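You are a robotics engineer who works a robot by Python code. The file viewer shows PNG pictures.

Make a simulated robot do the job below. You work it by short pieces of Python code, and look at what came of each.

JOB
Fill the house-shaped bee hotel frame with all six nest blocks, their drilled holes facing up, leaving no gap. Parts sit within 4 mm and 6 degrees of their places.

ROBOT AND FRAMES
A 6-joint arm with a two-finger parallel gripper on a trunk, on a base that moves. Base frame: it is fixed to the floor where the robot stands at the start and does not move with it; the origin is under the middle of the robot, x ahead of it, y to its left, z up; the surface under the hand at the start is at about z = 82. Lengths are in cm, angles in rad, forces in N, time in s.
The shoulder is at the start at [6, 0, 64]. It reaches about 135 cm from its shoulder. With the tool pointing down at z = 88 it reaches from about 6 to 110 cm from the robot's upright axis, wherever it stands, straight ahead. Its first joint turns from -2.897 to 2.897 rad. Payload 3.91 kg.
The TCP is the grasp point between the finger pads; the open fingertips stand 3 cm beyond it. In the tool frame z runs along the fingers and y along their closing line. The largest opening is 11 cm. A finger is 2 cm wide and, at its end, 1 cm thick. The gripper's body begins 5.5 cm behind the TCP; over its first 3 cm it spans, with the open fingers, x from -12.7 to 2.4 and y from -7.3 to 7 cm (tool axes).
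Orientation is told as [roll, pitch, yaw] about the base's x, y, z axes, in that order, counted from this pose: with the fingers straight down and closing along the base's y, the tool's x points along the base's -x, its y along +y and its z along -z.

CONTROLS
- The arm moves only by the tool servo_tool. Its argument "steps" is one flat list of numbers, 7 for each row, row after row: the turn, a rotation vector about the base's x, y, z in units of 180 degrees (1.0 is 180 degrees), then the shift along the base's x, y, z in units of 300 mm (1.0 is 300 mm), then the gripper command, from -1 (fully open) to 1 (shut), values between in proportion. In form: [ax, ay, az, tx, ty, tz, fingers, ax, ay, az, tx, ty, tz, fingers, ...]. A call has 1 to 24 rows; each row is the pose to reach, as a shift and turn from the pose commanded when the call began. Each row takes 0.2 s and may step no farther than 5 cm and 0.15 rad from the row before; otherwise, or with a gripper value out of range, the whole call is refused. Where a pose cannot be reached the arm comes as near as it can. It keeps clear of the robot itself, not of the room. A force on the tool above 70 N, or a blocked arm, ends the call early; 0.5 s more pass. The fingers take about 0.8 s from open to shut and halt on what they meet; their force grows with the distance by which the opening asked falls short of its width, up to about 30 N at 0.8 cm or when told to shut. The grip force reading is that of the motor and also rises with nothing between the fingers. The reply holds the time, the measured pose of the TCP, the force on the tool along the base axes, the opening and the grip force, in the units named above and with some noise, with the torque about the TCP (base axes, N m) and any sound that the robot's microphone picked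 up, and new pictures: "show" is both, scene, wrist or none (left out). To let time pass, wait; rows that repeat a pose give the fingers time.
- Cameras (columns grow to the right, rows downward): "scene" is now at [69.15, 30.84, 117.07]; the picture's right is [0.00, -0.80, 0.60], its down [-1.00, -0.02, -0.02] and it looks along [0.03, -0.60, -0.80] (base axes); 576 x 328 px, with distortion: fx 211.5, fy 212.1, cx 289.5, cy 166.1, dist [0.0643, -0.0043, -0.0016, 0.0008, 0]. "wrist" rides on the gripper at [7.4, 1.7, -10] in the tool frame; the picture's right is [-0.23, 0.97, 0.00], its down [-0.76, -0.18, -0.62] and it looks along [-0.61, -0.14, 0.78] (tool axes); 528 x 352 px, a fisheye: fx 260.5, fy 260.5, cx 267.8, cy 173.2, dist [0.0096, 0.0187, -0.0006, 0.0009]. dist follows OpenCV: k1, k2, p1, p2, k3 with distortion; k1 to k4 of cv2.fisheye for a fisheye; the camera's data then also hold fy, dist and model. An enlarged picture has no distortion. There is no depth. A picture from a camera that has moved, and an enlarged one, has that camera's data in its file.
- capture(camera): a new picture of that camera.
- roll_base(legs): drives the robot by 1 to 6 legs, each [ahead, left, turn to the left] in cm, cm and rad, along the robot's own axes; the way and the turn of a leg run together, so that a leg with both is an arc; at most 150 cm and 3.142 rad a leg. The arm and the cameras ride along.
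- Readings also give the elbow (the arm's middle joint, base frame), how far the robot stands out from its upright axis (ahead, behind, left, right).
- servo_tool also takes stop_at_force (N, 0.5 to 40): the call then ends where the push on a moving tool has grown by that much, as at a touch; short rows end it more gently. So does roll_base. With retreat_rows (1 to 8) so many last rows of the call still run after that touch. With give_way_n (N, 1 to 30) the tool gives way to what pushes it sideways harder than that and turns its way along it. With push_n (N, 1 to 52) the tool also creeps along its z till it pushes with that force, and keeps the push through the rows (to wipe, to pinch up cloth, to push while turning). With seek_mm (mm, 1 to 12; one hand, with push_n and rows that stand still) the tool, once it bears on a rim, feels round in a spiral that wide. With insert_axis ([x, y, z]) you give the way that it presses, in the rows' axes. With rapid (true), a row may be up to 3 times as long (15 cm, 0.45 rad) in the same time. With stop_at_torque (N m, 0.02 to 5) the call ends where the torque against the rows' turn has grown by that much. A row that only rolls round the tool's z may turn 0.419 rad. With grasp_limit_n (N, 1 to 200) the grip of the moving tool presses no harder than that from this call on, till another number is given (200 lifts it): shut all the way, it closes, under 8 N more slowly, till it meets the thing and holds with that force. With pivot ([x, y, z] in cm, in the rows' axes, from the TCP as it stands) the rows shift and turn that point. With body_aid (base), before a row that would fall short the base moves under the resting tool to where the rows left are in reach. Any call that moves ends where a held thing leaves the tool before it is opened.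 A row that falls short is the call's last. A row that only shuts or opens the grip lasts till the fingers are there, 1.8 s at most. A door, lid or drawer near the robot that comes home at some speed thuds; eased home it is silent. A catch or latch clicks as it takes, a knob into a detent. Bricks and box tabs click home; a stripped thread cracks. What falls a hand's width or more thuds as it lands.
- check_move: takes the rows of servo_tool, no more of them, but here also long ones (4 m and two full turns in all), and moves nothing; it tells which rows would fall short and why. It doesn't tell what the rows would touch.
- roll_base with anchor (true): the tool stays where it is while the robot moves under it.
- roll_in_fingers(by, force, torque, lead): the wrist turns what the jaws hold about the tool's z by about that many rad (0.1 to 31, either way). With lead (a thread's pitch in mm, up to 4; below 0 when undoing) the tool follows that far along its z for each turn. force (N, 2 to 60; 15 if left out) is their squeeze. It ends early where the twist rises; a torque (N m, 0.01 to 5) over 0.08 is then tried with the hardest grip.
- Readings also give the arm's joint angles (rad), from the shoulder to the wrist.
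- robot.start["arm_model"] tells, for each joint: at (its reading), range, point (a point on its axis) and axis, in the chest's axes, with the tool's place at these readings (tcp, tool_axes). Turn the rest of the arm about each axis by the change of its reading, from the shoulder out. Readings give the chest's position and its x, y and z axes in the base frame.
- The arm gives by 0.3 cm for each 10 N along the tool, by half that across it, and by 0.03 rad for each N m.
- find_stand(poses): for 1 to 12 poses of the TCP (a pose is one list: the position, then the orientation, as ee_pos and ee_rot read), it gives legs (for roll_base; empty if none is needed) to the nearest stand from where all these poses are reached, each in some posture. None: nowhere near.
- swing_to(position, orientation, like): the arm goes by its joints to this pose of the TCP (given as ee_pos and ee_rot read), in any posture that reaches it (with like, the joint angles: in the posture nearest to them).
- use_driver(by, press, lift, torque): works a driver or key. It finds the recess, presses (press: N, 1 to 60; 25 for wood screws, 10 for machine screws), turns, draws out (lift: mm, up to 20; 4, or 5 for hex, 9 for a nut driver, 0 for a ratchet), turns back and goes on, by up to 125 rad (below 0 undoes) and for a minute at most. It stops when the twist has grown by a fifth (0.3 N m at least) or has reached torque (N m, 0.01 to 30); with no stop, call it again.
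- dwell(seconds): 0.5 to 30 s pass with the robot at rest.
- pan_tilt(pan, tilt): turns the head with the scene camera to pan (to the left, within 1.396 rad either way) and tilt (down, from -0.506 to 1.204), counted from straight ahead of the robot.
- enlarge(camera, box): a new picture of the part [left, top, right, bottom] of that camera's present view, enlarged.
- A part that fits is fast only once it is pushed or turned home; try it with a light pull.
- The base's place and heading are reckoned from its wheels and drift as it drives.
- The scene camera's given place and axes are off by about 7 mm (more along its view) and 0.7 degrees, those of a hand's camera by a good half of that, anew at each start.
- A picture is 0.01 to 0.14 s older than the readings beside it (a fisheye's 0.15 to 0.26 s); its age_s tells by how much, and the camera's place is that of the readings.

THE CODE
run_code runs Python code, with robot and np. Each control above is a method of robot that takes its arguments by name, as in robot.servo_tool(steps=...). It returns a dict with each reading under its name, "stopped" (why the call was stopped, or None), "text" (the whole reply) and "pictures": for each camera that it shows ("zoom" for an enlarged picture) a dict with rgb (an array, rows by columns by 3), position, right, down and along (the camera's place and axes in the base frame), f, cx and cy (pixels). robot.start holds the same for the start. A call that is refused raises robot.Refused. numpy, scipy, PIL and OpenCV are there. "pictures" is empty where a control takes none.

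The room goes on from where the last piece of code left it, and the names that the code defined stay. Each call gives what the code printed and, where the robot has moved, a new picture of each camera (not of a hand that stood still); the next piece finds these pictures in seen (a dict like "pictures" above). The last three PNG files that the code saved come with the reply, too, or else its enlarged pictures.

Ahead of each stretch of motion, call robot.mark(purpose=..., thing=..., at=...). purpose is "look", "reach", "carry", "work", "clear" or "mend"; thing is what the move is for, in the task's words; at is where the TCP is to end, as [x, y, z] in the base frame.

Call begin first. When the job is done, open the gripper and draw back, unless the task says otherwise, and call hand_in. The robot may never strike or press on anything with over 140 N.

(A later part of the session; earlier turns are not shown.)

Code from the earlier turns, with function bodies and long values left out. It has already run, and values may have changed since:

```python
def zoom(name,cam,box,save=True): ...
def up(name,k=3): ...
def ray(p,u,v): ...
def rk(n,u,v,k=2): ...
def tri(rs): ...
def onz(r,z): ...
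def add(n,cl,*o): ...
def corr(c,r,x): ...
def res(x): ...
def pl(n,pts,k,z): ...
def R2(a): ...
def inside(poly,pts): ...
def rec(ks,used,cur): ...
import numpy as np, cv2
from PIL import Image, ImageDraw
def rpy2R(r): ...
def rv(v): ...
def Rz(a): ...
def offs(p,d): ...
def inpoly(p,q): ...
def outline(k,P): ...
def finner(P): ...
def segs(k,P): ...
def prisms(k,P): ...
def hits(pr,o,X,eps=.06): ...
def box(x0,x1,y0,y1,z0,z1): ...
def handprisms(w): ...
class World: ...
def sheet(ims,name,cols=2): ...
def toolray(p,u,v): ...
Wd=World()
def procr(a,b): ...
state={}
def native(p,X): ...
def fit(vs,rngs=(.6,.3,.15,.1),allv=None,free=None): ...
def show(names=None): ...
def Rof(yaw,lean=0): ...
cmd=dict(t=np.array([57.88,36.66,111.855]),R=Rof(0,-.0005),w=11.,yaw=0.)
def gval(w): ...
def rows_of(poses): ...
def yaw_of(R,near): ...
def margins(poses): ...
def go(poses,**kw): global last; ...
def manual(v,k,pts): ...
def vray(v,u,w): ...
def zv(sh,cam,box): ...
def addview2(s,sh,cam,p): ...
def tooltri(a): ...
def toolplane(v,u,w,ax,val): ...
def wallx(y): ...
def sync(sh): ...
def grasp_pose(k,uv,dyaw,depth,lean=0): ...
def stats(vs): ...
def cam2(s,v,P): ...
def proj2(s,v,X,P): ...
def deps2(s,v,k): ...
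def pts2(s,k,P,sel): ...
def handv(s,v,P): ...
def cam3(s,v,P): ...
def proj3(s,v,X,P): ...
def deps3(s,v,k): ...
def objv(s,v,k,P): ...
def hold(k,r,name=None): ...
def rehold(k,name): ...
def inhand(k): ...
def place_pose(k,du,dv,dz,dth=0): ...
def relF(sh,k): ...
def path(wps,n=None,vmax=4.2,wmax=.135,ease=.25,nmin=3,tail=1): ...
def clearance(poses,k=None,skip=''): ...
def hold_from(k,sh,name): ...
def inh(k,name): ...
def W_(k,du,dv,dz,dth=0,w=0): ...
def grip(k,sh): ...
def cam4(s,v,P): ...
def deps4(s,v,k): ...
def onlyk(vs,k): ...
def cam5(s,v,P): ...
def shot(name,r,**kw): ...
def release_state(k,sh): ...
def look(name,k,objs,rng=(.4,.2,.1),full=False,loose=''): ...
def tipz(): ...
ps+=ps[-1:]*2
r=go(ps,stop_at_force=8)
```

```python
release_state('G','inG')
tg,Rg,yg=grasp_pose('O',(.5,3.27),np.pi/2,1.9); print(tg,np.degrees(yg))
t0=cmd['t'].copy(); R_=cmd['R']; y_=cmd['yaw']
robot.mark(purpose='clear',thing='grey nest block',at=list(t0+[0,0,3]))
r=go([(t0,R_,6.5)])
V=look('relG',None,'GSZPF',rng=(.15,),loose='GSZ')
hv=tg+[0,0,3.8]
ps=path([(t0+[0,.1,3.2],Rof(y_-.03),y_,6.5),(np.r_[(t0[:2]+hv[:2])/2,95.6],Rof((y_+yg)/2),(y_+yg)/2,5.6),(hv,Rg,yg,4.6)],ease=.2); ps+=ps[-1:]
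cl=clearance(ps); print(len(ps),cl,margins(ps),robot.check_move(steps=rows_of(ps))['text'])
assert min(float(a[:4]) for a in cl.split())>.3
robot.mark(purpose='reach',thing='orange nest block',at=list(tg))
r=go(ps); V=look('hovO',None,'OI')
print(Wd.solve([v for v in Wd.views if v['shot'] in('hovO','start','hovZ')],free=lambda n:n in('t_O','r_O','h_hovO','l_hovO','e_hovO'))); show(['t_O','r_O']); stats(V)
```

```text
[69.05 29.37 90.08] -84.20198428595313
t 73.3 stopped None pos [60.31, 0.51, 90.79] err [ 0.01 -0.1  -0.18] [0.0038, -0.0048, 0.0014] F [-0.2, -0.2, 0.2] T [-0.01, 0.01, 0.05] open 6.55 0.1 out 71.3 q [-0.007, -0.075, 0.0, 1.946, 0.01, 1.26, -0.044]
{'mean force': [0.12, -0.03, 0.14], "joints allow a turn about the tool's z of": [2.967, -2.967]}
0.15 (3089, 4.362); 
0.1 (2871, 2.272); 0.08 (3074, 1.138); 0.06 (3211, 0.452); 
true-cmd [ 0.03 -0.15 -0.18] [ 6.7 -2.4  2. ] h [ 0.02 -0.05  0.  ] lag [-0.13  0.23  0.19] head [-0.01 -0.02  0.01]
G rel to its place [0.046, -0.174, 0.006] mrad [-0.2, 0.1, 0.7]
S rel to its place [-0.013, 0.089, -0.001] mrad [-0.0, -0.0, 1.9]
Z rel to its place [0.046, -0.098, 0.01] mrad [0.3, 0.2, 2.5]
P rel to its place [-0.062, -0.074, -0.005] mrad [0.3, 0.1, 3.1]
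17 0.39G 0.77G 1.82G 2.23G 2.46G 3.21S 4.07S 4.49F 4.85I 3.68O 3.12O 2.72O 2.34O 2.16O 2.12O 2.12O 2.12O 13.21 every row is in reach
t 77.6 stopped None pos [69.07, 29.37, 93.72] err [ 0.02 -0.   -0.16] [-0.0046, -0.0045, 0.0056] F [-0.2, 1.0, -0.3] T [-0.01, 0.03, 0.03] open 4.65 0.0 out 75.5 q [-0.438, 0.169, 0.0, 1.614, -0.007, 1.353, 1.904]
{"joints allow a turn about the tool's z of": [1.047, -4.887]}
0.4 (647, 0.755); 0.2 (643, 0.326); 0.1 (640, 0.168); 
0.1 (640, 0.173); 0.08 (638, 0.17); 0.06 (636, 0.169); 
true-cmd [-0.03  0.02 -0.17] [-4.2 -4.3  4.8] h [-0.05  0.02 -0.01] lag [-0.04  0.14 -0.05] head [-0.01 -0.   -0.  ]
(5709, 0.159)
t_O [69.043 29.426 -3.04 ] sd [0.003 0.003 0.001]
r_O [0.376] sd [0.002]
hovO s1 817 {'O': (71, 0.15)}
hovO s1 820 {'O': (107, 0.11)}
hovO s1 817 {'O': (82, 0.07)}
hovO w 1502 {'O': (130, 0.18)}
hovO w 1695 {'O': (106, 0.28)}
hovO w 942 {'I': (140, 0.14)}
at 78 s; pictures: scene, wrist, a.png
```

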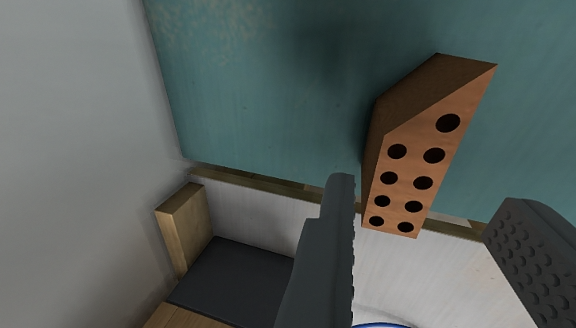

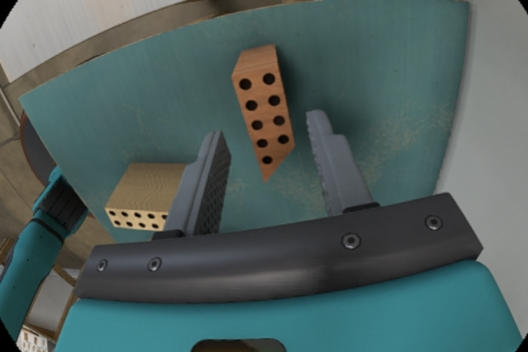

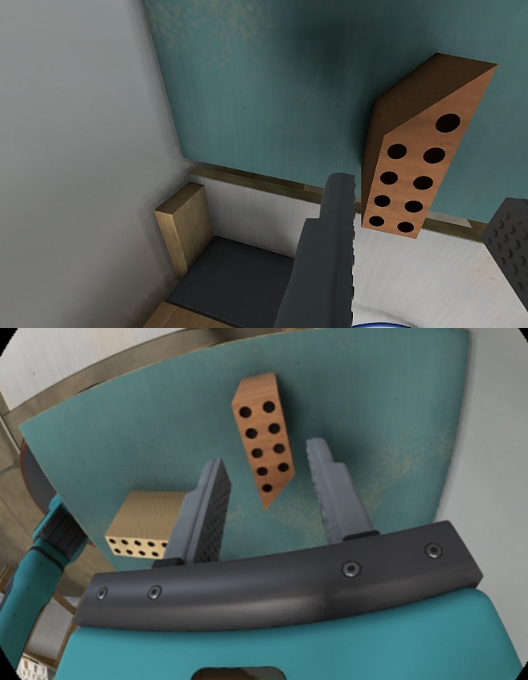

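```python
Wd.views=[v for v in Wd.views if v['shot']!='relG']
sync('hovO'); tg,Rg,yg=grasp_pose('O',(.5,3.27),np.pi/2,1.88)
ps=path([(tg+[0,0,2.3],Rg,yg,4.6),(tg,Rg,yg,4.6)],vmax=1.2,ease=.25); ps+=ps[-1:]
r=go(ps); V=look('atO',None,'O',rng=(.25,.1))
R,t=Wd.hand('atO',Wd.P); assert np.abs(t-tg).max()<.22 and not r['stopped']
r=grip('O','atO')
t0=cmd['t'].copy(); R_=cmd['R']; y_=cmd['yaw']; yh=np.radians(3)
th,Rh=place_pose('O',.4,.02,7.55)
ps=path([(t0+[-.2,-.3,3.8],Rof(y_+.06),y_,0),(np.r_[t0[0]-2.5,t0[1]-6.5,th[2]+.3],Rof(y_+.5),y_,0),(th+[1.2,5,.8],Rof(yh-.2),yh,0),(th,Rh,yh,0)],vmax=3.2,wmax=.125,ease=.2); ps+=ps[-1:]
cl=clearance(ps,'O'); print(th,len(ps),cl,margins(ps)); print(robot.check_move(steps=rows_of(ps))['text'])
```

```text
t 79.0 stopped None pos [68.99, 29.24, 90.28] err [-0.06 -0.13  0.18] [0.0041, -0.0006, 0.0054] F [0.5, 0.3, 0.0] T [-0.02, 0.03, 0.04] open 4.65 0.0 out 75.5 q [-0.435, 0.18, 0.0, 1.669, 0.002, 1.288, 1.899]
{"joints allow a turn about the tool's z of": [1.047, -4.887]}
0.25 (458, 0.813); 0.1 (462, 0.119); 
0.1 (462, 0.11); 0.08 (462, 0.106); 0.06 (461, 0.108); 
true-cmd [-0.01 -0.09  0.07] [ 4.3 -1.4  5.2] h [ 0.05  0.04 -0.11] lag [-0.03  0.03  0.06] head [0.   0.01 0.02]
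t 79.8 stopped None pos [69.08, 29.21, 90.33] err [ 0.04 -0.07  0.16] [-0.0044, 0.0013, -0.0008] F [0.3, -0.2, 0.9] T [-0.01, 0.0, 0.05] open 2.62 30.3 out 75.5 q [-0.435, 0.18, 0.0, 1.667, 0.0, 1.292, 1.899]
{'mean force': [0.09, 0.22, 0.53], "joints allow a turn about the tool's z of": [1.047, -4.887]}
0.25 (351, 0.603); 0.1 (352, 0.496); 0.06 (351, 0.445); 
closed in hand [0.159, 0.025, 8.207] tilt [-0.1, -4.4] yaw -90.12
[59.61  7.35 98.66] 19 7.63I 7.63I 7.58I 7.25I 6.36I 5.13I 3.65I 2.32I 2.07I 2.14I 2.21I 2.83I 3.15F 2.19P 1.10P 0.71S 0.60S 0.58P 0.58P 13.09
every row is in reach
at 80 s; pictures: scene, wrist, a.png
```

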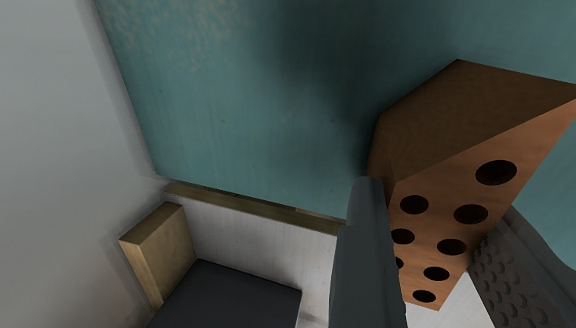

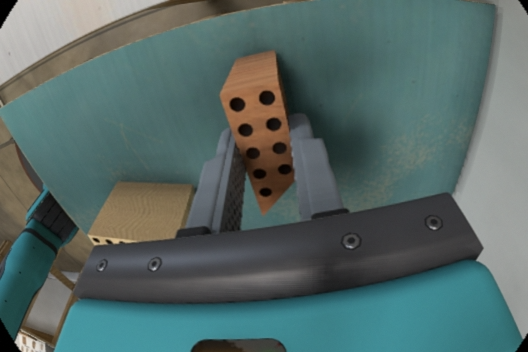

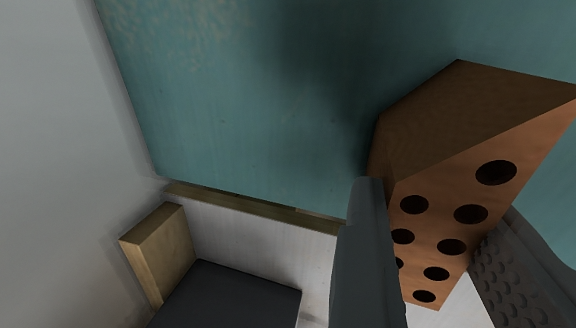

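```python
robot.mark(purpose='carry',thing='orange nest block',at=list(place_pose('O',0,0,0)[0]))
r=go(ps)
if not r['stopped']:
    V=look('hovO2','O','OGSZPFI',loose='GSZP'); stats(V)
```

```text
t 83.8 stopped None pos [59.57, 7.27, 98.86] err [-0.04 -0.08  0.2 ] [-0.0048, 0.0049, -0.007] F [-0.1, 0.2, -0.2] T [0.0, -0.03, 0.0] open 2.62 29.4 out 70.7 q [-0.14, -0.094, 0.0, 1.82, -0.01, 1.417, 0.099]
{"joints allow a turn about the tool's z of": [2.793, -2.967]}
0.4 (5153, 2.679); 0.2 (5085, 0.58); 0.1 (5084, 0.38); 
0.1 (5106, 0.274); 0.08 (5074, 0.266); 0.06 (5089, 0.257); 
true-cmd [-0.1   0.09  0.11] [-7.7  3.3 -5.9] h [-0.07  0.17 -0.09] lag [-0.04  0.06  0.03] head [ 0.01 -0.02 -0.01]
hovO2 in hand [0.124, 0.024, 8.227] tilt [1.7, -4.4] yaw -90.03
O rel to its place [0.368, -0.076, 7.638] mrad [-1.9, -7.6, -4.3]
G rel to its place [0.039, -0.164, -0.004] mrad [-0.1, -0.5, 1.0]
S rel to its place [-0.031, 0.094, -0.002] mrad [-0.0, -0.2, 1.7]
Z rel to its place [0.035, -0.094, -0.002] mrad [-0.4, -0.7, 0.6]
P rel to its place [-0.081, -0.068, -0.004] mrad [-0.0, -0.2, 2.4]
hovO2 s1 783 {'O': (37, 0.14), 'F': (34, 0.24)}
hovO2 s1 768 {'O': (41, 0.22), 'F': (22, 0.26)}
hovO2 s1 786 {'O': (36, 0.13)}
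hovO2 s1 800 {'S': (19, 0.19), 'G': (15, 0.11), 'O': (36, 0.15)}
hovO2 s1 868 {'S': (38, 0.17), 'O': (26, 0.08)}
hovO2 s1 874 {'G': (21, 0.23), 'O': (21, 0.2)}
hovO2 s1 874 {'G': (34, 0.12), 'O': (30, 0.35)}
hovO2 s1 1103 {'S': (22, 0.27), 'O': (9, 0.25), 'F': (25, 1.0)}
hovO2 s1 1069 {'O': (11, 0.22)}
hovO2 s1 1112 {'S': (46, 0.4)}
hovO2 s1 1094 {'S': (11, 0.27), 'G': (11, 0.23), 'O': (17, 0.21)}
hovO2 s1 811 {'O': (58, 0.16)}
hovO2 s1 810 {'O': (43, 0.15)}
hovO2 s1 835 {'G': (66, 0.17), 'O': (25, 0.36)}
hovO2 s1 829 {'O': (27, 0.21)}
hovO2 s1 849 {'O': (41, 0.18), 'F': (26, 0.22)}
hovO2 s1 847 {'O': (40, 0.26)}
hovO2 s1 778 {'S': (11, 0.11), 'F': (30, 0.41)}
hovO2 s1 766 {'O': (40, 0.07), 'F': (38, 0.14)}
hovO2 s1 771 {'O': (40, 0.16)}
hovO2 s1 780 {'S': (66, 0.21), 'O': (26, 0.16), 'F': (13, 1.98)}
hovO2 s1 789 {'G': (55, 0.17), 'O': (23, 0.2)}
hovO2 s1 789 {'G': (23, 0.08), 'O': (31, 0.22)}
hovO2 s1 1093 {'I': (146, 0.51)}
hovO2 s1 1068 {'I': (129, 0.38)}
hovO2 w 1316 {'G': (51, 0.26), 'O': (118, 0.12), 'P': (44, 0.17), 'Z': (30, 0.48), 'F': (33, 0.51)}
hovO2 w 1427 {'O': (74, 0.18)}
hovO2 w 951 {'S': (18, 0.34), 'G': (218, 0.28), 'O': (56, 0.15), 'P': (46, 0.27), 'Z': (185, 0.27), 'F': (9, 0.16)}
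hovO2 w 1339 {'S': (18, 0.18), 'G': (89, 0.3), 'O': (87, 0.16), 'Z': (26, 0.23)}
hovO2 w 751 {'G': (127, 0.37), 'O': (30, 0.44), 'P': (187, 0.33), 'Z': (271, 0.25), 'F': (16, 0.27)}
hovO2 w 1198 {'P': (134, 0.41), 'Z': (138, 0.41)}
hovO2 w 1378 {'O': (38, 0.21), 'P': (136, 0.31), 'F': (33, 0.76)}
hovO2 w 891 {'G': (35, 0.29), 'P': (131, 0.3), 'Z': (221, 0.29), 'F': (14, 0.43)}
hovO2 w 1072 {'S': (16, 0.28), 'G': (170, 0.24), 'Z': (52, 0.29), 'F': (8, 0.03)}
hovO2 w 1109 {'G': (19, 0.74), 'O': (69, 0.21), 'P': (135, 0.32), 'Z': (29, 0.51), 'F': (53, 0.29)}
hovO2 w 1289 {'G': (24, 0.19), 'O': (113, 0.13)}
hovO2 w 816 {'I': (229, 0.49)}
at 84 s; pictures: scene, wrist, a.png
```

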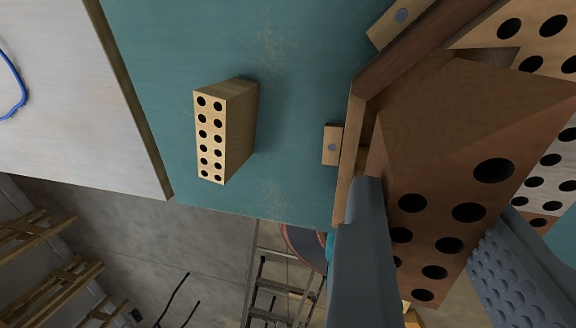

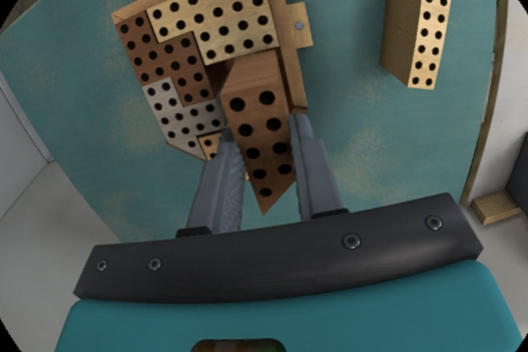

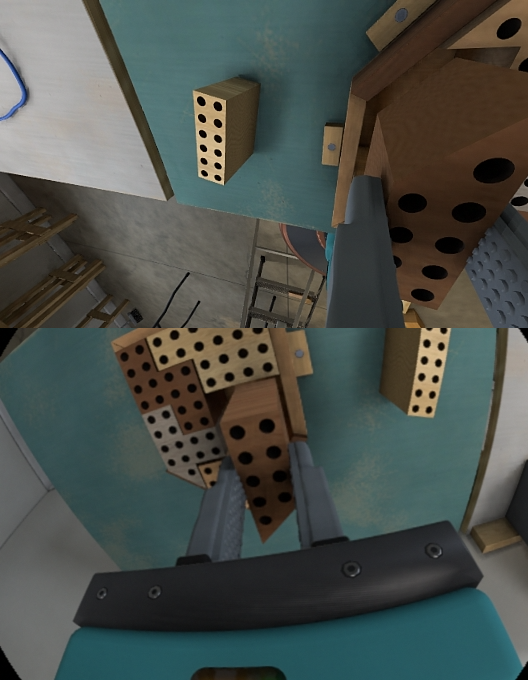

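```python
sync('hovO2')
ps=path([W_('O',.3,.04,7.2),W_('O',.25,.03,6.4),W_('O',.17,-.02,4.5),W_('O',.05,-.05,2.2),W_('O',-.17,-.09,.7),W_('O',-.19,-.09,.03)],vmax=.5,ease=.1); ps+=ps[-1:]*2; print(len(ps),clearance(ps,'O'),'\n',clearance([(a,b,2.7) for a,b,c in ps[-1:]],skip='O'))
r=go(ps,stop_at_force=8)
V=look('inO','O','OGSZPFI',loose='GSZP',rng=(.3,.15,.1))
```

```text
20 0.53P 0.22S 0.18P 0.17P 0.16P 0.14P 0.13P 0.12P 0.12P 0.11P 0.11P 0.10P 0.09P 0.01F -0.06F -0.08F -0.09F -0.09F -0.09F -0.09F 
 0.31F
t 87.9 stopped None pos [59.6, 7.63, 91.19] err [ 0.15 -0.3   0.03] [0.0045, -0.0025, 0.0026] F [-0.9, -1.1, 0.5] T [-0.09, 0.06, -0.04] open 2.62 29.7 out 70.7 q [-0.141, -0.075, 0.0, 1.943, 0.0, 1.271, 0.093]
{'mean force': [-0.43, -1.28, 0.32], "joints allow a turn about the tool's z of": [2.793, -2.967]}
0.3 (4522, 1.801); 0.15 (4554, 0.341); 0.1 (4559, 0.33); 
0.1 (4570, 0.302); 0.08 (4580, 0.282); 0.06 (4581, 0.276); 
true-cmd [ 0.12 -0.16 -0.04] [ 6.  -0.6  5. ] h [-0.03  0.15 -0.06] lag [-0.04  0.03  0.06] head [-0.02 -0.   -0.  ]
inO in hand [0.136, -0.144, 8.245] tilt [-0.0, 19.4] yaw -90.09
O rel to its place [0.092, 0.022, -0.025] mrad [-0.7, -17.9, 4.0]
G rel to its place [0.04, -0.176, 0.0] mrad [-0.2, -0.3, -0.4]
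S rel to its place [-0.022, 0.086, 0.0] mrad [0.0, -0.0, 2.1]
Z rel to its place [0.037, -0.099, -0.002] mrad [-0.1, -0.6, 0.1]
P rel to its place [-0.076, -0.074, -0.005] mrad [-0.1, -0.3, 1.5]
at 88 s; pictures: scene, wrist, a.png
```

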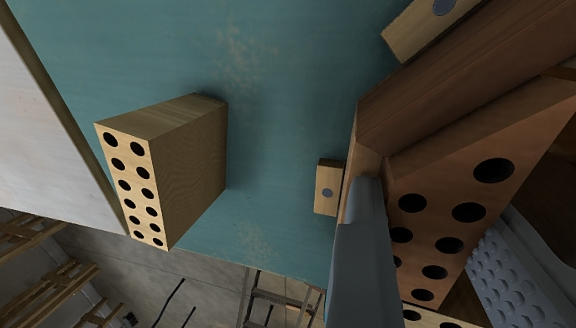

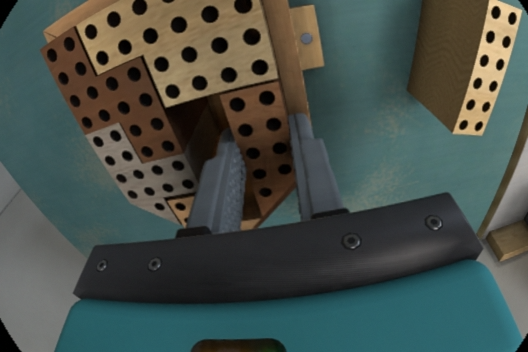

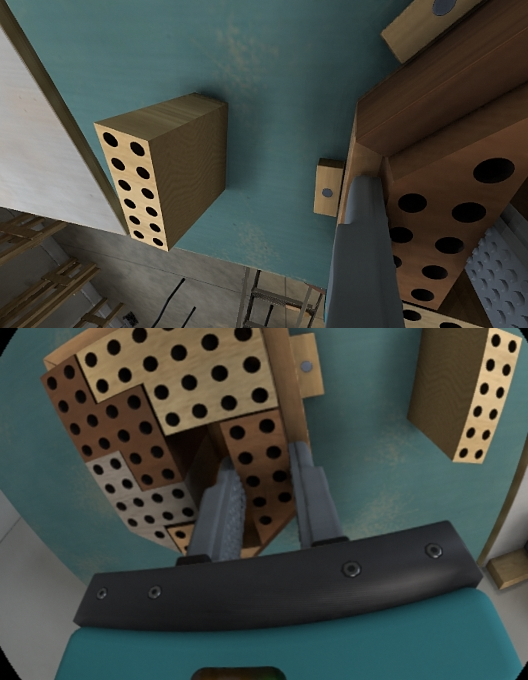

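```python
sync('inO'); t0=cmd['t'].copy(); R_=cmd['R']
f=Wd.P['F']; U=Rz(f[2])[:,0]; Vv=Rz(f[2])[:,1]
Rn=rv([-.004,0,-.003])@R_
ps=[(t0+[0,0,.18],R_,0),(t0+[0,0,.3]-.04*U-.06*Vv,Rn,0),(t0+[0,0,.3]-.08*U-.11*Vv,Rn,0)]; ps+=ps[-1:]*2
r=go(ps,stop_at_force=8)
V=look('inO2','O','OGSZPFI',rng=(.3,.15,.1))
```

```text
t 89.6 stopped None pos [59.5, 7.86, 91.49] err [0.04 0.01 0.06] [0.0006, -0.0039, 0.0007] F [0.2, -1.6, -0.1] T [-0.17, -0.04, 0.04] open 2.62 29.9 out 70.5 q [-0.145, -0.079, 0.0, 1.941, -0.002, 1.274, 0.096]
{'mean force': [0.51, -0.97, -0.26], "joints allow a turn about the tool's z of": [2.793, -2.967]}
0.3 (4314, 0.754); 0.15 (4342, 0.297); 0.1 (4318, 0.278); 
0.1 (4293, 0.25); 0.08 (4326, 0.229); 0.06 (4313, 0.225); 
true-cmd [-0.04 -0.02  0.  ] [ 2.  -2.2  0.9] h [-0.08 -0.03 -0.06] lag [ 0.02 -0.01  0.01] head [ 0.01 -0.02 -0.  ]
inO2 in hand [0.125, -0.005, 8.231] tilt [1.7, -0.6] yaw -90.03
O rel to its place [-0.092, -0.099, 0.29] mrad [3.0, 0.0, 2.8]
G rel to its place [0.04, -0.176, 0.0] mrad [-0.2, -0.3, -0.4]
S rel to its place [-0.022, 0.086, 0.0] mrad [0.0, -0.0, 2.1]
Z rel to its place [0.037, -0.099, -0.002] mrad [-0.1, -0.6, 0.1]
P rel to its place [-0.076, -0.074, -0.005] mrad [-0.1, -0.3, 1.5]
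at 90 s; pictures: scene, wrist, a.png
```

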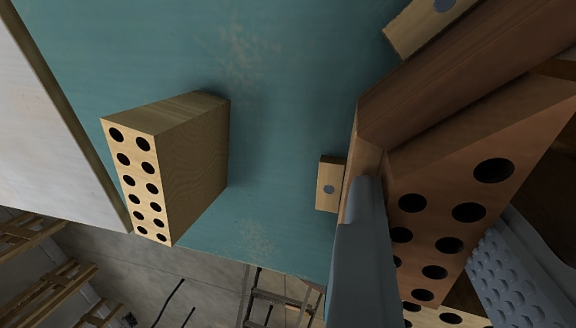

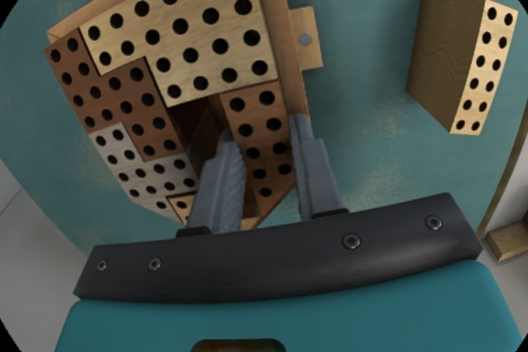

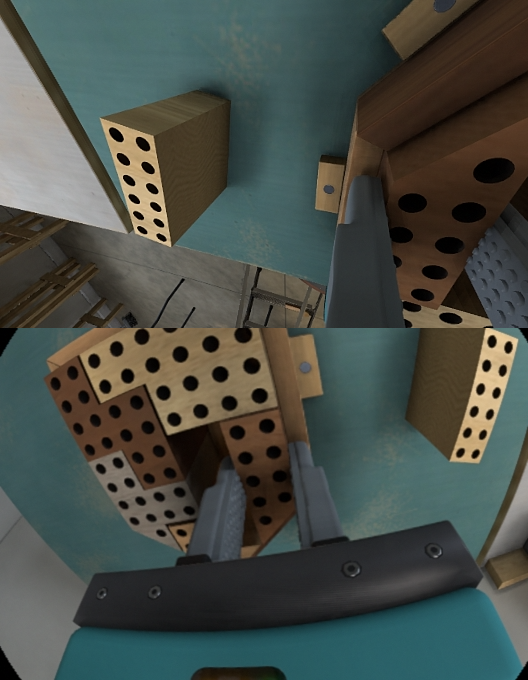

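```python
sync('inO2'); t0=cmd['t']+[0,0,-.2]; R_=cmd['R']; y_=cmd['yaw']
release_state('O','inO2')
r=go([(t0,R_,0),(t0,R_,0)])
robot.mark(purpose='clear',thing='orange nest block',at=list(t0+[0,0,3]))
r=go([(t0,R_,3.7)])
V=look('relO',None,'OGSZPF',rng=(.3,.15),loose='O')
tg,Rg,yg=grasp_pose('I',(1.5,3.5),np.pi/2,1.8); print(tg,np.degrees(yg))
hv=tg+[0,0,3.8]
ps=path([(t0+[0,0,2.6],R_,y_,3.7),(np.r_[(t0[:2]+hv[:2])/2,94.9],Rof((y_+yg)/2),(y_+yg)/2,4.2),(hv,Rg,yg,4.6)],vmax=3,ease=.25); ps+=ps[-1:]
cl=clearance(ps); print(len(ps),cl)
```

```text
t 90.2 stopped None pos [59.46, 7.88, 91.22] err [ 0.04  0.05 -0.01] [-0.0035, 0.0012, 0.0018] F [-0.1, -2.5, 1.0] T [-0.16, -0.02, 0.07] open 2.62 30.0 out 70.5 q [-0.148, -0.077, 0.0, 1.944, -0.003, 1.272, 0.098]
{"joints allow a turn about the tool's z of": [2.793, -2.967]}
t 90.7 stopped None pos [59.57, 7.9, 91.08] err [ 0.15  0.07 -0.15] [-0.0054, 0.0001, -0.0072] F [0.3, 0.7, 0.2] T [0.0, 0.02, 0.04] open 3.71 0.0 out 70.6 q [-0.148, -0.075, 0.0, 1.943, -0.005, 1.272, 0.106]
{'mean force': [-0.15, -0.76, -0.03], "joints allow a turn about the tool's z of": [2.793, -2.967]}
0.3 (3952, 0.78); 0.15 (4028, 0.286); 
0.1 (4044, 0.242); 0.08 (4037, 0.23); 0.06 (4037, 0.225); 
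true-cmd [ 0.1   0.01 -0.03] [-5.3  0.2 -8.9] h [-0.04 -0.05  0.11] lag [-0.01  0.05  0.01] head [ 0.01 -0.01 -0.01]
O rel to its place [-0.097, -0.102, -0.002] mrad [0.0, -0.2, 2.0]
G rel to its place [0.04, -0.176, 0.0] mrad [-0.2, -0.3, -0.4]
S rel to its place [-0.022, 0.086, 0.0] mrad [0.0, -0.0, 2.1]
Z rel to its place [0.037, -0.099, -0.002] mrad [-0.1, -0.6, 0.1]
P rel to its place [-0.076, -0.074, -0.005] mrad [-0.1, -0.3, 1.5]
[56.71 21.28 90.18] -9.108288328455593
10 0.48O 0.87O 1.68O 1.98O 3.14I 2.70I 2.32I 2.19I 2.21I 2.21I
at 91 s; pictures: scene, wrist, a.png
```

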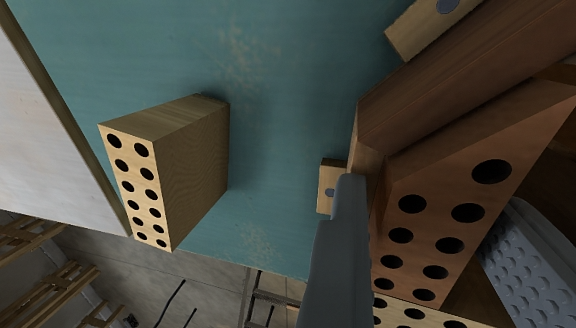

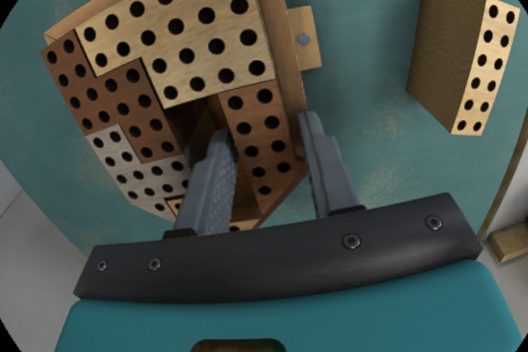

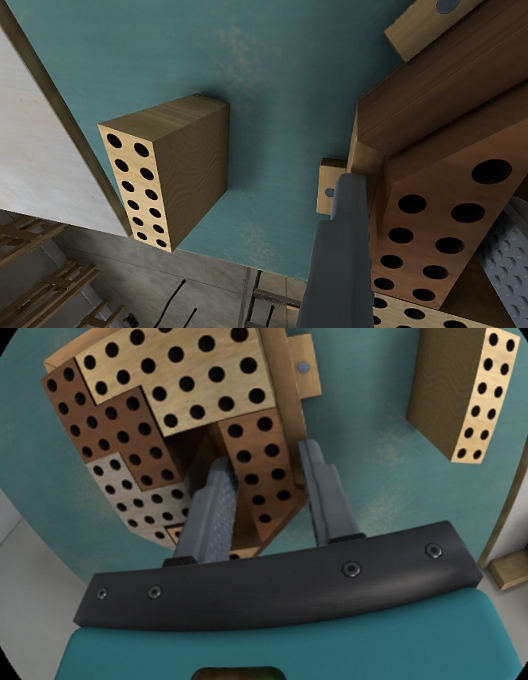

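```python
robot.mark(purpose='reach',thing='pale bar nest block',at=list(tg))
r=go(ps); V=look('hovI',None,'I')
print(Wd.solve([v for v in Wd.views if v['shot'] in('hovI','start','start2','drop2')],free=lambda n:n in('t_I','r_I','h_hovI','l_hovI','e_hovI'))); show(['t_I','r_I'])
sync('hovI'); tg,Rg,yg=grasp_pose('I',(1.5,3.5),np.pi/2,1.8)
ps=path([(tg+[0,0,2.3],Rg,yg,4.6),(tg,Rg,yg,4.6)],vmax=1.2,ease=.25); ps+=ps[-1:]
r=go(ps); V=look('atI',None,'I',rng=(.25,.1))
R,t=Wd.hand('atI',Wd.P); assert np.abs(t-tg).max()<.22 and not r['stopped']
r=grip('I','atI')
t0=cmd['t'].copy(); R_=cmd['R']; y_=cmd['yaw']; yh=np.radians(3)
th,Rh=place_pose('I',-.06,0,7.45)
ps=path([(t0+[.2,-.4,4.2],R_,y_,0),(np.r_[t0[0]+1.5,t0[1]-5.5,th[2]+.5],Rof(y_+.08),y_,0),(th+[-.1,3.5,.7],Rh,yh,0),(th,Rh,yh,0)],vmax=2.8,ease=.22); ps+=ps[-1:]*2
cl=clearance(ps,'I'); print(th,len(ps),cl)
```

```text
t 92.9 stopped None pos [56.79, 21.39, 93.95] err [ 0.08  0.11 -0.03] [-0.0044, -0.0023, 0.001] F [0.1, 0.4, -0.9] T [0.0, 0.01, 0.0] open 4.53 0.1 out 68.1 q [-0.401, -0.068, 0.0, 1.885, -0.005, 1.323, 0.562]
{"joints allow a turn about the tool's z of": [2.443, -3.491]}
0.4 (595, 0.402); 0.2 (592, 0.233); 0.1 (592, 0.14); 
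0.1 (592, 0.136); 0.08 (593, 0.127); 0.06 (593, 0.133); 
true-cmd [ 0.    0.11 -0.07] [-4.9 -1.7  0.2] h [-0.08 -0.01 -0.04] lag [-0.   -0.05  0.03] head [0.01 0.   0.01]
(7354, 0.147)
t_I [56.708 21.275 -1.73 ] sd [0.002 0.002 0.001]
r_I [0.376] sd [0.001]
t 94.4 stopped None pos [56.69, 21.16, 90.14] err [-0.02 -0.12 -0.04] [-0.0044, -0.0023, 0.0009] F [0.0, 0.2, -0.3] T [-0.02, -0.01, -0.01] open 4.53 0.2 out 68.2 q [-0.398, -0.058, 0.0, 1.943, -0.003, 1.253, 0.557]
{"joints allow a turn about the tool's z of": [2.443, -3.491]}
0.25 (548, 1.273); 0.1 (543, 0.441); 
0.1 (550, 0.147); 0.08 (549, 0.092); 0.06 (549, 0.094); 
true-cmd [ 0.01 -0.04 -0.02] [-3.5 -0.9  0.2] h [0.03 0.08 0.02] lag [-0.05  0.08  0.07] head [-0.01  0.01  0.  ]
t 95.2 stopped None pos [56.66, 21.2, 90.14] err [-0.06 -0.04 -0.02] [0.0026, 0.002, -0.0042] F [0.5, -0.1, 0.0] T [0.03, 0.01, 0.01] open 2.61 30.0 out 68.1 q [-0.398, -0.058, 0.0, 1.943, -0.002, 1.253, 0.56]
{'mean force': [0.14, -0.08, -0.1], "joints allow a turn about the tool's z of": [2.443, -3.491]}
0.25 (419, 1.122); 0.1 (415, 1.15); 0.06 (415, 0.968); 
closed in hand [0.019, 0.005, 8.171] tilt [-1.2, 2.2] yaw -89.36
[60.25  5.   98.53] 14 8.80F 8.72F 8.36F 7.13F 5.57F 3.95F 2.33O 1.14O 1.10O 0.71O 0.49O 0.47S 0.47S 0.47S
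at 95 s; pictures: scene, wrist, a.png
```

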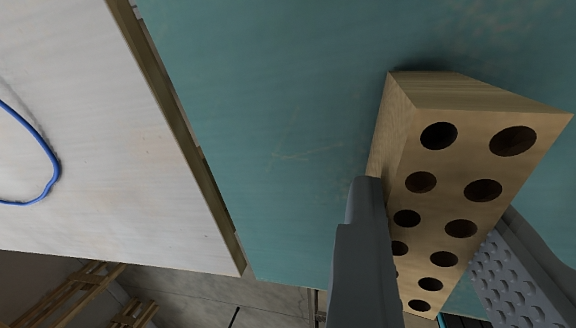

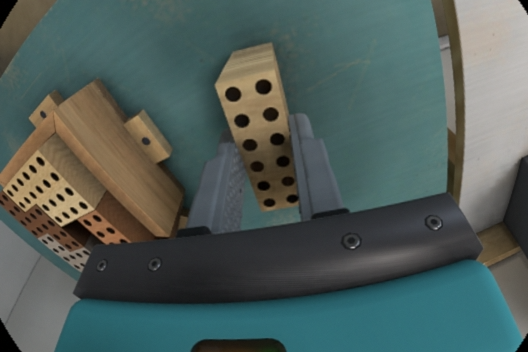

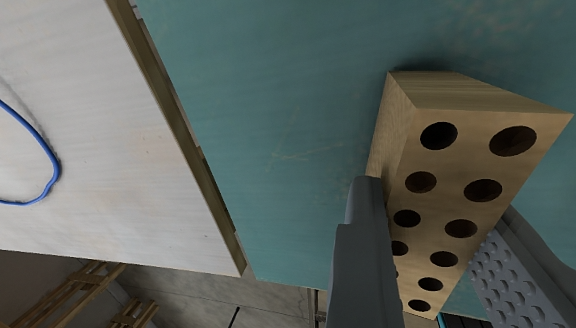

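```python
robot.mark(purpose='carry',thing='pale bar nest block',at=list(place_pose('I',0,0,2)[0]))
r=go(ps)
def fitgap(sh,k):
    R,t=Wd.obj(sh,k,Wd.P); p=outline(k,Wd.P); p=np.concatenate([p+(np.roll(p,-1,0)-p)*a for a in np.arange(0,1,.02)]); X=np.c_[p,np.zeros(len(p))]@R.T+t; o={}
    for j in 'OPZGS':
        Rj,tj=Wd.obj(sh,j,Wd.P); c=(outline(j,Wd.P)@Rj[:2,:2].T+tj[:2]).astype(np.float32).reshape(-1,1,2)
        o[j]=round(min(-cv2.pointPolygonTest(c,(float(x_[0]),float(x_[1])),True) for x_ in X),3)
    return o
if not r['stopped']:
    V=look('hovI2','I','IOGSZPF',loose='OGSZP'); print(fitgap('hovI2','I'))
```

```text
t 98.1 stopped None pos [60.43, 4.97, 98.63] err [ 0.18 -0.03  0.1 ] [0.0015, 0.0102, -0.0087] F [-0.1, -0.4, -0.7] T [-0.01, 0.02, -0.01] open 2.61 29.2 out 71.5 q [-0.091, -0.084, 0.0, 1.815, 0.003, 1.414, 0.063]
{'mean force': [0.37, -0.08, -0.63], "joints allow a turn about the tool's z of": [2.793, -2.967]}
0.4 (5400, 0.861); 0.2 (5487, 0.463); 0.1 (5414, 0.397); 
0.1 (5393, 0.204); 0.08 (5326, 0.2); 0.06 (5316, 0.194); 
true-cmd [ 0.12 -0.02  0.08] [ 1.6  6.7 -9.7] h [-0.06  0.02 -0.02] lag [-0.04  0.03  0.04] head [ 0.01 -0.04 -0.01]
hovI2 in hand [0.014, -0.016, 8.155] tilt [-0.4, 2.1] yaw -89.66
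I rel to its place [-0.033, 0.069, 7.548] mrad [-5.9, 1.9, -14.9]
O rel to its place [-0.083, -0.093, 0.001] mrad [0.1, 0.0, 3.3]
G rel to its place [0.053, -0.158, 0.003] mrad [0.1, -0.1, 0.4]
S rel to its place [-0.011, 0.106, 0.001] mrad [-0.0, -0.0, 1.8]
Z rel to its place [0.048, -0.095, 0.001] mrad [-0.8, -0.0, 1.1]
P rel to its place [-0.052, -0.063, 0.0] mrad [0.0, 0.0, 3.4]
{'O': 0.055, 'P': 0.184, 'Z': 0.18, 'G': 0.148, 'S': 0.036}
at 98 s; pictures: scene, wrist, a.png
```

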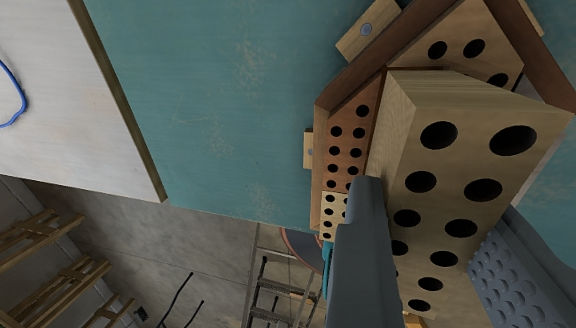

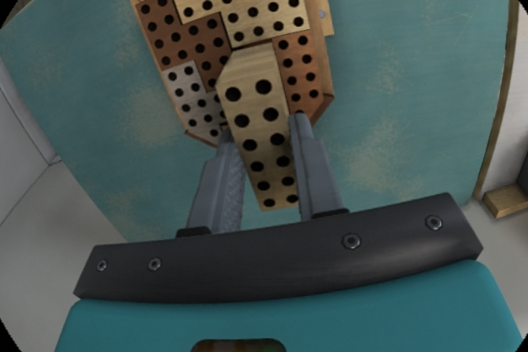

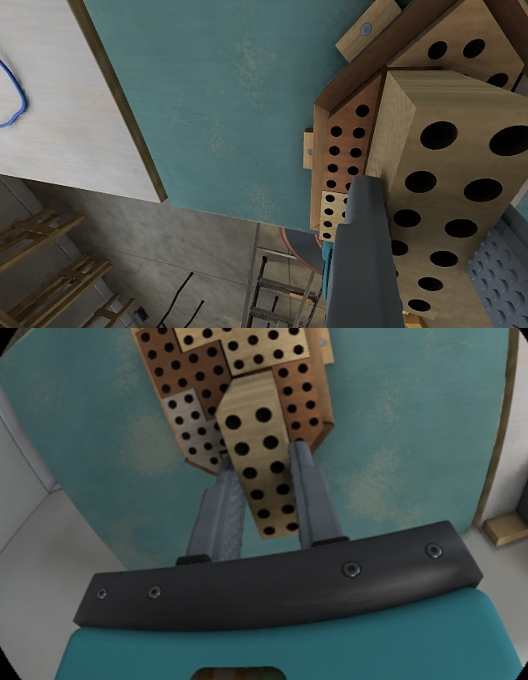

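```python
sync('hovI2')
ps=path([W_('I',-.04,.025,7.25,-.001),W_('I',-.04,.02,6.6,-.001),W_('I',-.04,.02,2.08,0)],vmax=.45,ease=.16); ps+=ps[-1:]*2
print(len(ps),clearance(ps,'I'),'\n',clearance([(a,b,2.7) for a,b,c in ps[-1:]],skip='I'))
r=go(ps,stop_at_force=5)
V=look('inI','I','IOGSZPF',loose='OGSZP',rng=(.3,.15,.1)); print(fitgap('inI','I'))
```

```text
18 0.46S 0.25S 0.10S 0.10S 0.10S 0.08F 0.08F 0.08F 0.08F 0.08F 0.08F 0.08F 0.08F 0.08F 0.08F 0.08F 0.08F 0.08F 
 0.23G
t 101.9 stopped None pos [60.1, 5.07, 93.15] err [-0.17  0.06  0.01] [0.002, -0.0025, 0.0002] F [0.6, 0.1, -0.5] T [0.0, 0.0, -0.02] open 2.61 30.0 out 71.2 q [-0.093, -0.079, 0.0, 1.911, 0.002, 1.304, 0.052]
{'mean force': [0.02, -0.18, -0.52], "joints allow a turn about the tool's z of": [2.967, -2.967]}
0.3 (5153, 1.029); 0.15 (5081, 0.681); 0.1 (5083, 0.563); 
0.1 (5082, 0.281); 0.08 (5083, 0.222); 0.06 (5080, 0.217); 
true-cmd [-0.11  0.1  -0.05] [ 2.2 -3.9 -2. ] h [ 0.05  0.04 -0.06] lag [0.01 0.01 0.  ] head [ 0.   -0.04 -0.01]
inI in hand [0.024, -0.02, 8.15] tilt [-1.3, 2.7] yaw -89.73
I rel to its place [-0.16, -0.066, 2.038] mrad [3.0, 1.5, -3.3]
O rel to its place [-0.096, -0.089, 0.001] mrad [0.0, -0.0, 2.1]
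G rel to its place [0.038, -0.158, 0.0] mrad [0.0, -0.1, 1.3]
S rel to its place [-0.027, 0.103, -0.002] mrad [0.0, 0.0, 1.5]
Z rel to its place [0.039, -0.081, 0.001] mrad [-0.1, 0.1, 2.1]
P rel to its place [-0.059, -0.084, -0.0] mrad [0.0, 0.0, 1.1]
{'O': -0.007, 'P': 0.089, 'Z': 0.274, 'G': 0.271, 'S': 0.197}
at 102 s; pictures: scene, wrist, a.png
```

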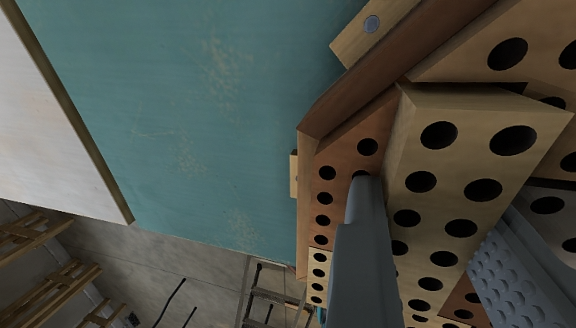

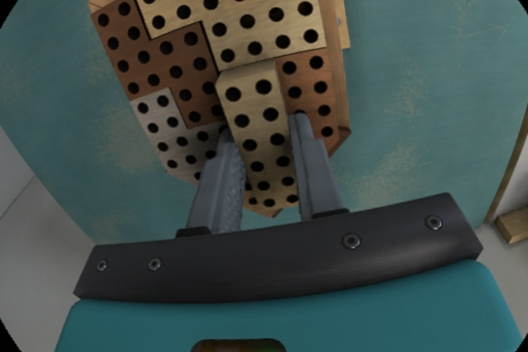

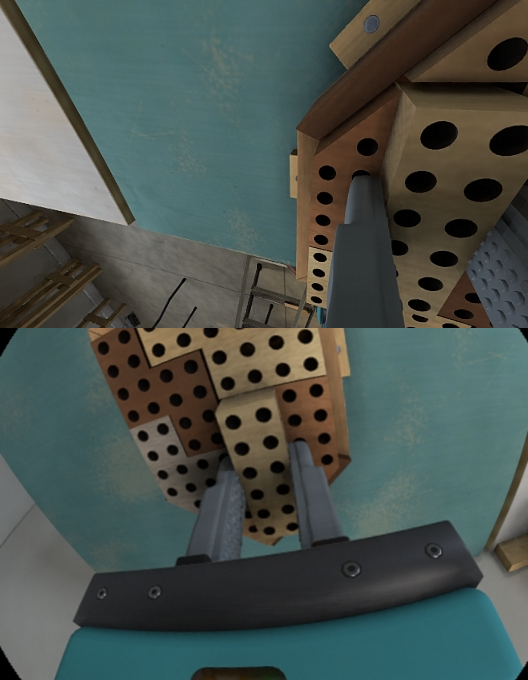

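```python
sync('inI'); t0=cmd['t']+.1*U+.05*Vv; R_=cmd['R']; y_=cmd['yaw']
release_state('I','inI')
robot.mark(purpose='clear',thing='pale bar nest block',at=list(t0))
r=go([(t0,R_,0),(t0,R_,0),(t0,R_,3.8),(t0,R_,3.8),(t0,R_,3.8)]); print(r['text'])
Wd.P['in_I'][:2]=[-.06,0]; Wd.pri['in_I']=(Wd.P['in_I'].copy(),np.array([.5,.5,.5,.03,.03,.1]))
V=look('relI',None,'IOGSZPF',loose='IOGSZP',rng=(.3,.15,.1))
```

```text
t 103.4 stopped None pos [60.11, 5.02, 93.11] err [-0.1   0.01  0.02] [-0.0021, -0.0007, 0.0091] F [0.3, 0.2, -0.4] T [0.02, 0.0, -0.01] open 3.82 0.1 out 71.2 q [-0.089, -0.079, 0.0, 1.909, 0.003, 1.306, 0.04]
{'mean force': [-0.01, 0.08, -0.14], "joints allow a turn about the tool's z of": [2.967, -2.967]}
clock: 103.4
ee_pos: [60.11, 5.02, 93.11]
ee_rot: [0.002, -0.005, 0.047]
wrist_force: [0.3, 0.2, -0.4]
mean force: [-0.01, 0.08, -0.14]
ft_torque: [0.02, 0.0, -0.01]
opening: 3.82
gripper_force: 0.1
joint angles: [-0.089, -0.079, 0.0, 1.909, 0.003, 1.306, 0.04]
elbow: [5.9, 0.01, 123.28]
joints allow a turn about the tool's z of: [2.967, -2.967]
robot x, y, heading: [-0.21, -0.05, -0.002]
stands out: [71.2, 30.5, 30.5, 30.5]
chest position: [6.21, -0.06, 63.93]
chest axes: [[1.0, 0.0, -0.0026], [0.0, 1.0, -0.0002], [0.0026, 0.0002, 1.0]]
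head pan, tilt: [0.272, 0.529]
0.3 (6778, 2.904); 0.15 (6940, 1.948); 0.1 (6823, 0.68); 
0.1 (6727, 0.3); 0.08 (6873, 0.258); 0.06 (6938, 0.251); 
true-cmd [-0.07 -0.13  0.05] [-1.6  0.6  8.6] h [ 0.03 -0.14  0.04] lag [0.   0.06 0.01] head [-0.   -0.02 -0.  ]
I rel to its place [-0.065, -0.083, 0.008] mrad [0.5, 12.6, 6.1]
O rel to its place [-0.1, -0.1, -0.0] mrad [-0.1, 0.1, 2.9]
G rel to its place [0.033, -0.156, 0.002] mrad [-0.0, -0.2, 2.9]
S rel to its place [-0.035, 0.102, -0.003] mrad [0.1, 0.0, 2.6]
Z rel to its place [0.041, -0.077, 0.001] mrad [-0.0, 0.0, 3.3]
P rel to its place [-0.057, -0.087, -0.001] mrad [0.1, 0.1, 2.4]
at 103 s; pictures: scene, wrist, a.png
```

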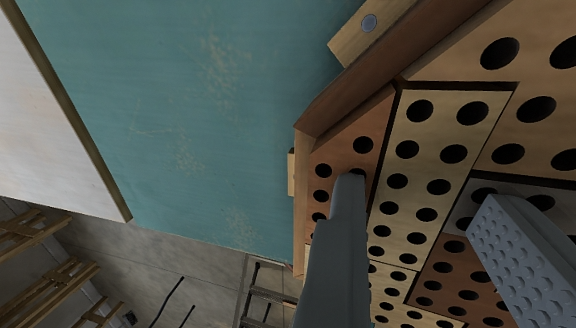

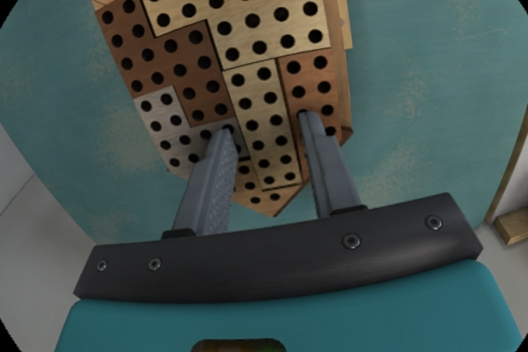

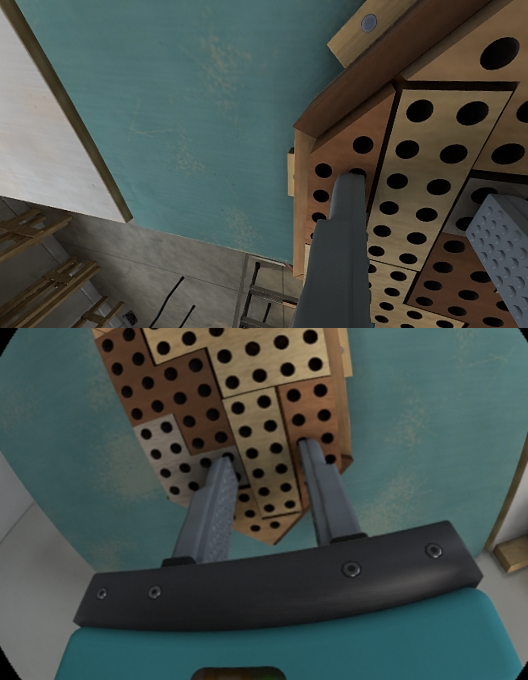

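```python
t0=cmd['t'].copy(); te=t0+[-1.5,0,14]
robot.mark(purpose='clear',thing='bee hotel frame',at=list(te))
ps=path([(t0+[0,0,3],R_,y_,4.6),(te,R_,y_,11)],vmax=3,ease=.3); ps+=ps[-1:]*2
r=go(ps)
for j in 'IOGSZP':
    n=state[j][1]; Wd.pri[n]=(Wd.pri[n][0],np.array([.5,.5,.3,.02,.02,.1]))
V=look('final',None,'IOGSZPF',loose='IOGSZP',rng=(.4,.2,.1))
p=Wd.shots['final']['wrist']; X=np.array([[56.1,3.4,89.9]])+[[x_,y_,0] for x_ in(-8,14) for y_ in(-8,8)]
uv,_=native(p,X); lo=np.clip(uv.min(0),0,None).astype(int); hi=uv.max(0).astype(int)
z=robot.enlarge(camera='wrist',box=[int(lo[0]),int(lo[1]),int(min(hi[0],528)),int(min(hi[1],352))])['pictures']['zoom']; Image.fromarray(z['rgb']).resize((1056,1056),Image.BICUBIC).save('a.png')
Image.fromarray(Wd.shots['final']['scene']['rgb']).resize((1440,820),Image.LANCZOS).save('b.png')
```

```text
t 105.5 stopped None pos [58.79, 4.84, 107.22] err [ 0.08 -0.17  0.13] [-0.0021, -0.0007, 0.0091] F [-0.6, -0.5, -0.3] T [0.02, 0.02, 0.0] open 10.86 0.1 out 69.9 q [-0.091, -0.113, 0.0, 1.688, 0.002, 1.56, 0.044]
{'mean force': [0.29, -0.28, 0.22], "joints allow a turn about the tool's z of": [2.967, -2.967]}
0.4 (10777, 0.515); 0.2 (10964, 0.289); 0.1 (10778, 0.255); 
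0.1 (10754, 0.229); 0.08 (10418, 0.214); 0.06 (10639, 0.21); 
true-cmd [ 0.05 -0.21  0.11] [-0.7 -0.4  7.8] h [-0.03 -0.04 -0.01] lag [ 0.04  0.08 -0.01] head [ 0.01 -0.01  0.  ]
I rel to its place [-0.115, -0.114, 0.051] mrad [-2.8, 22.7, 4.0]
O rel to its place [-0.131, -0.081, 0.044] mrad [2.6, 7.2, 0.9]
G rel to its place [0.042, -0.161, 0.037] mrad [1.5, 1.3, 0.8]
S rel to its place [0.0, 0.15, 0.033] mrad [8.9, -1.3, 2.6]
Z rel to its place [0.041, -0.069, 0.027] mrad [3.2, 1.3, 2.0]
P rel to its place [-0.055, -0.066, 0.032] mrad [3.7, 0.7, 0.3]
at 106 s; pictures: scene, wrist, a.png, b.png
```

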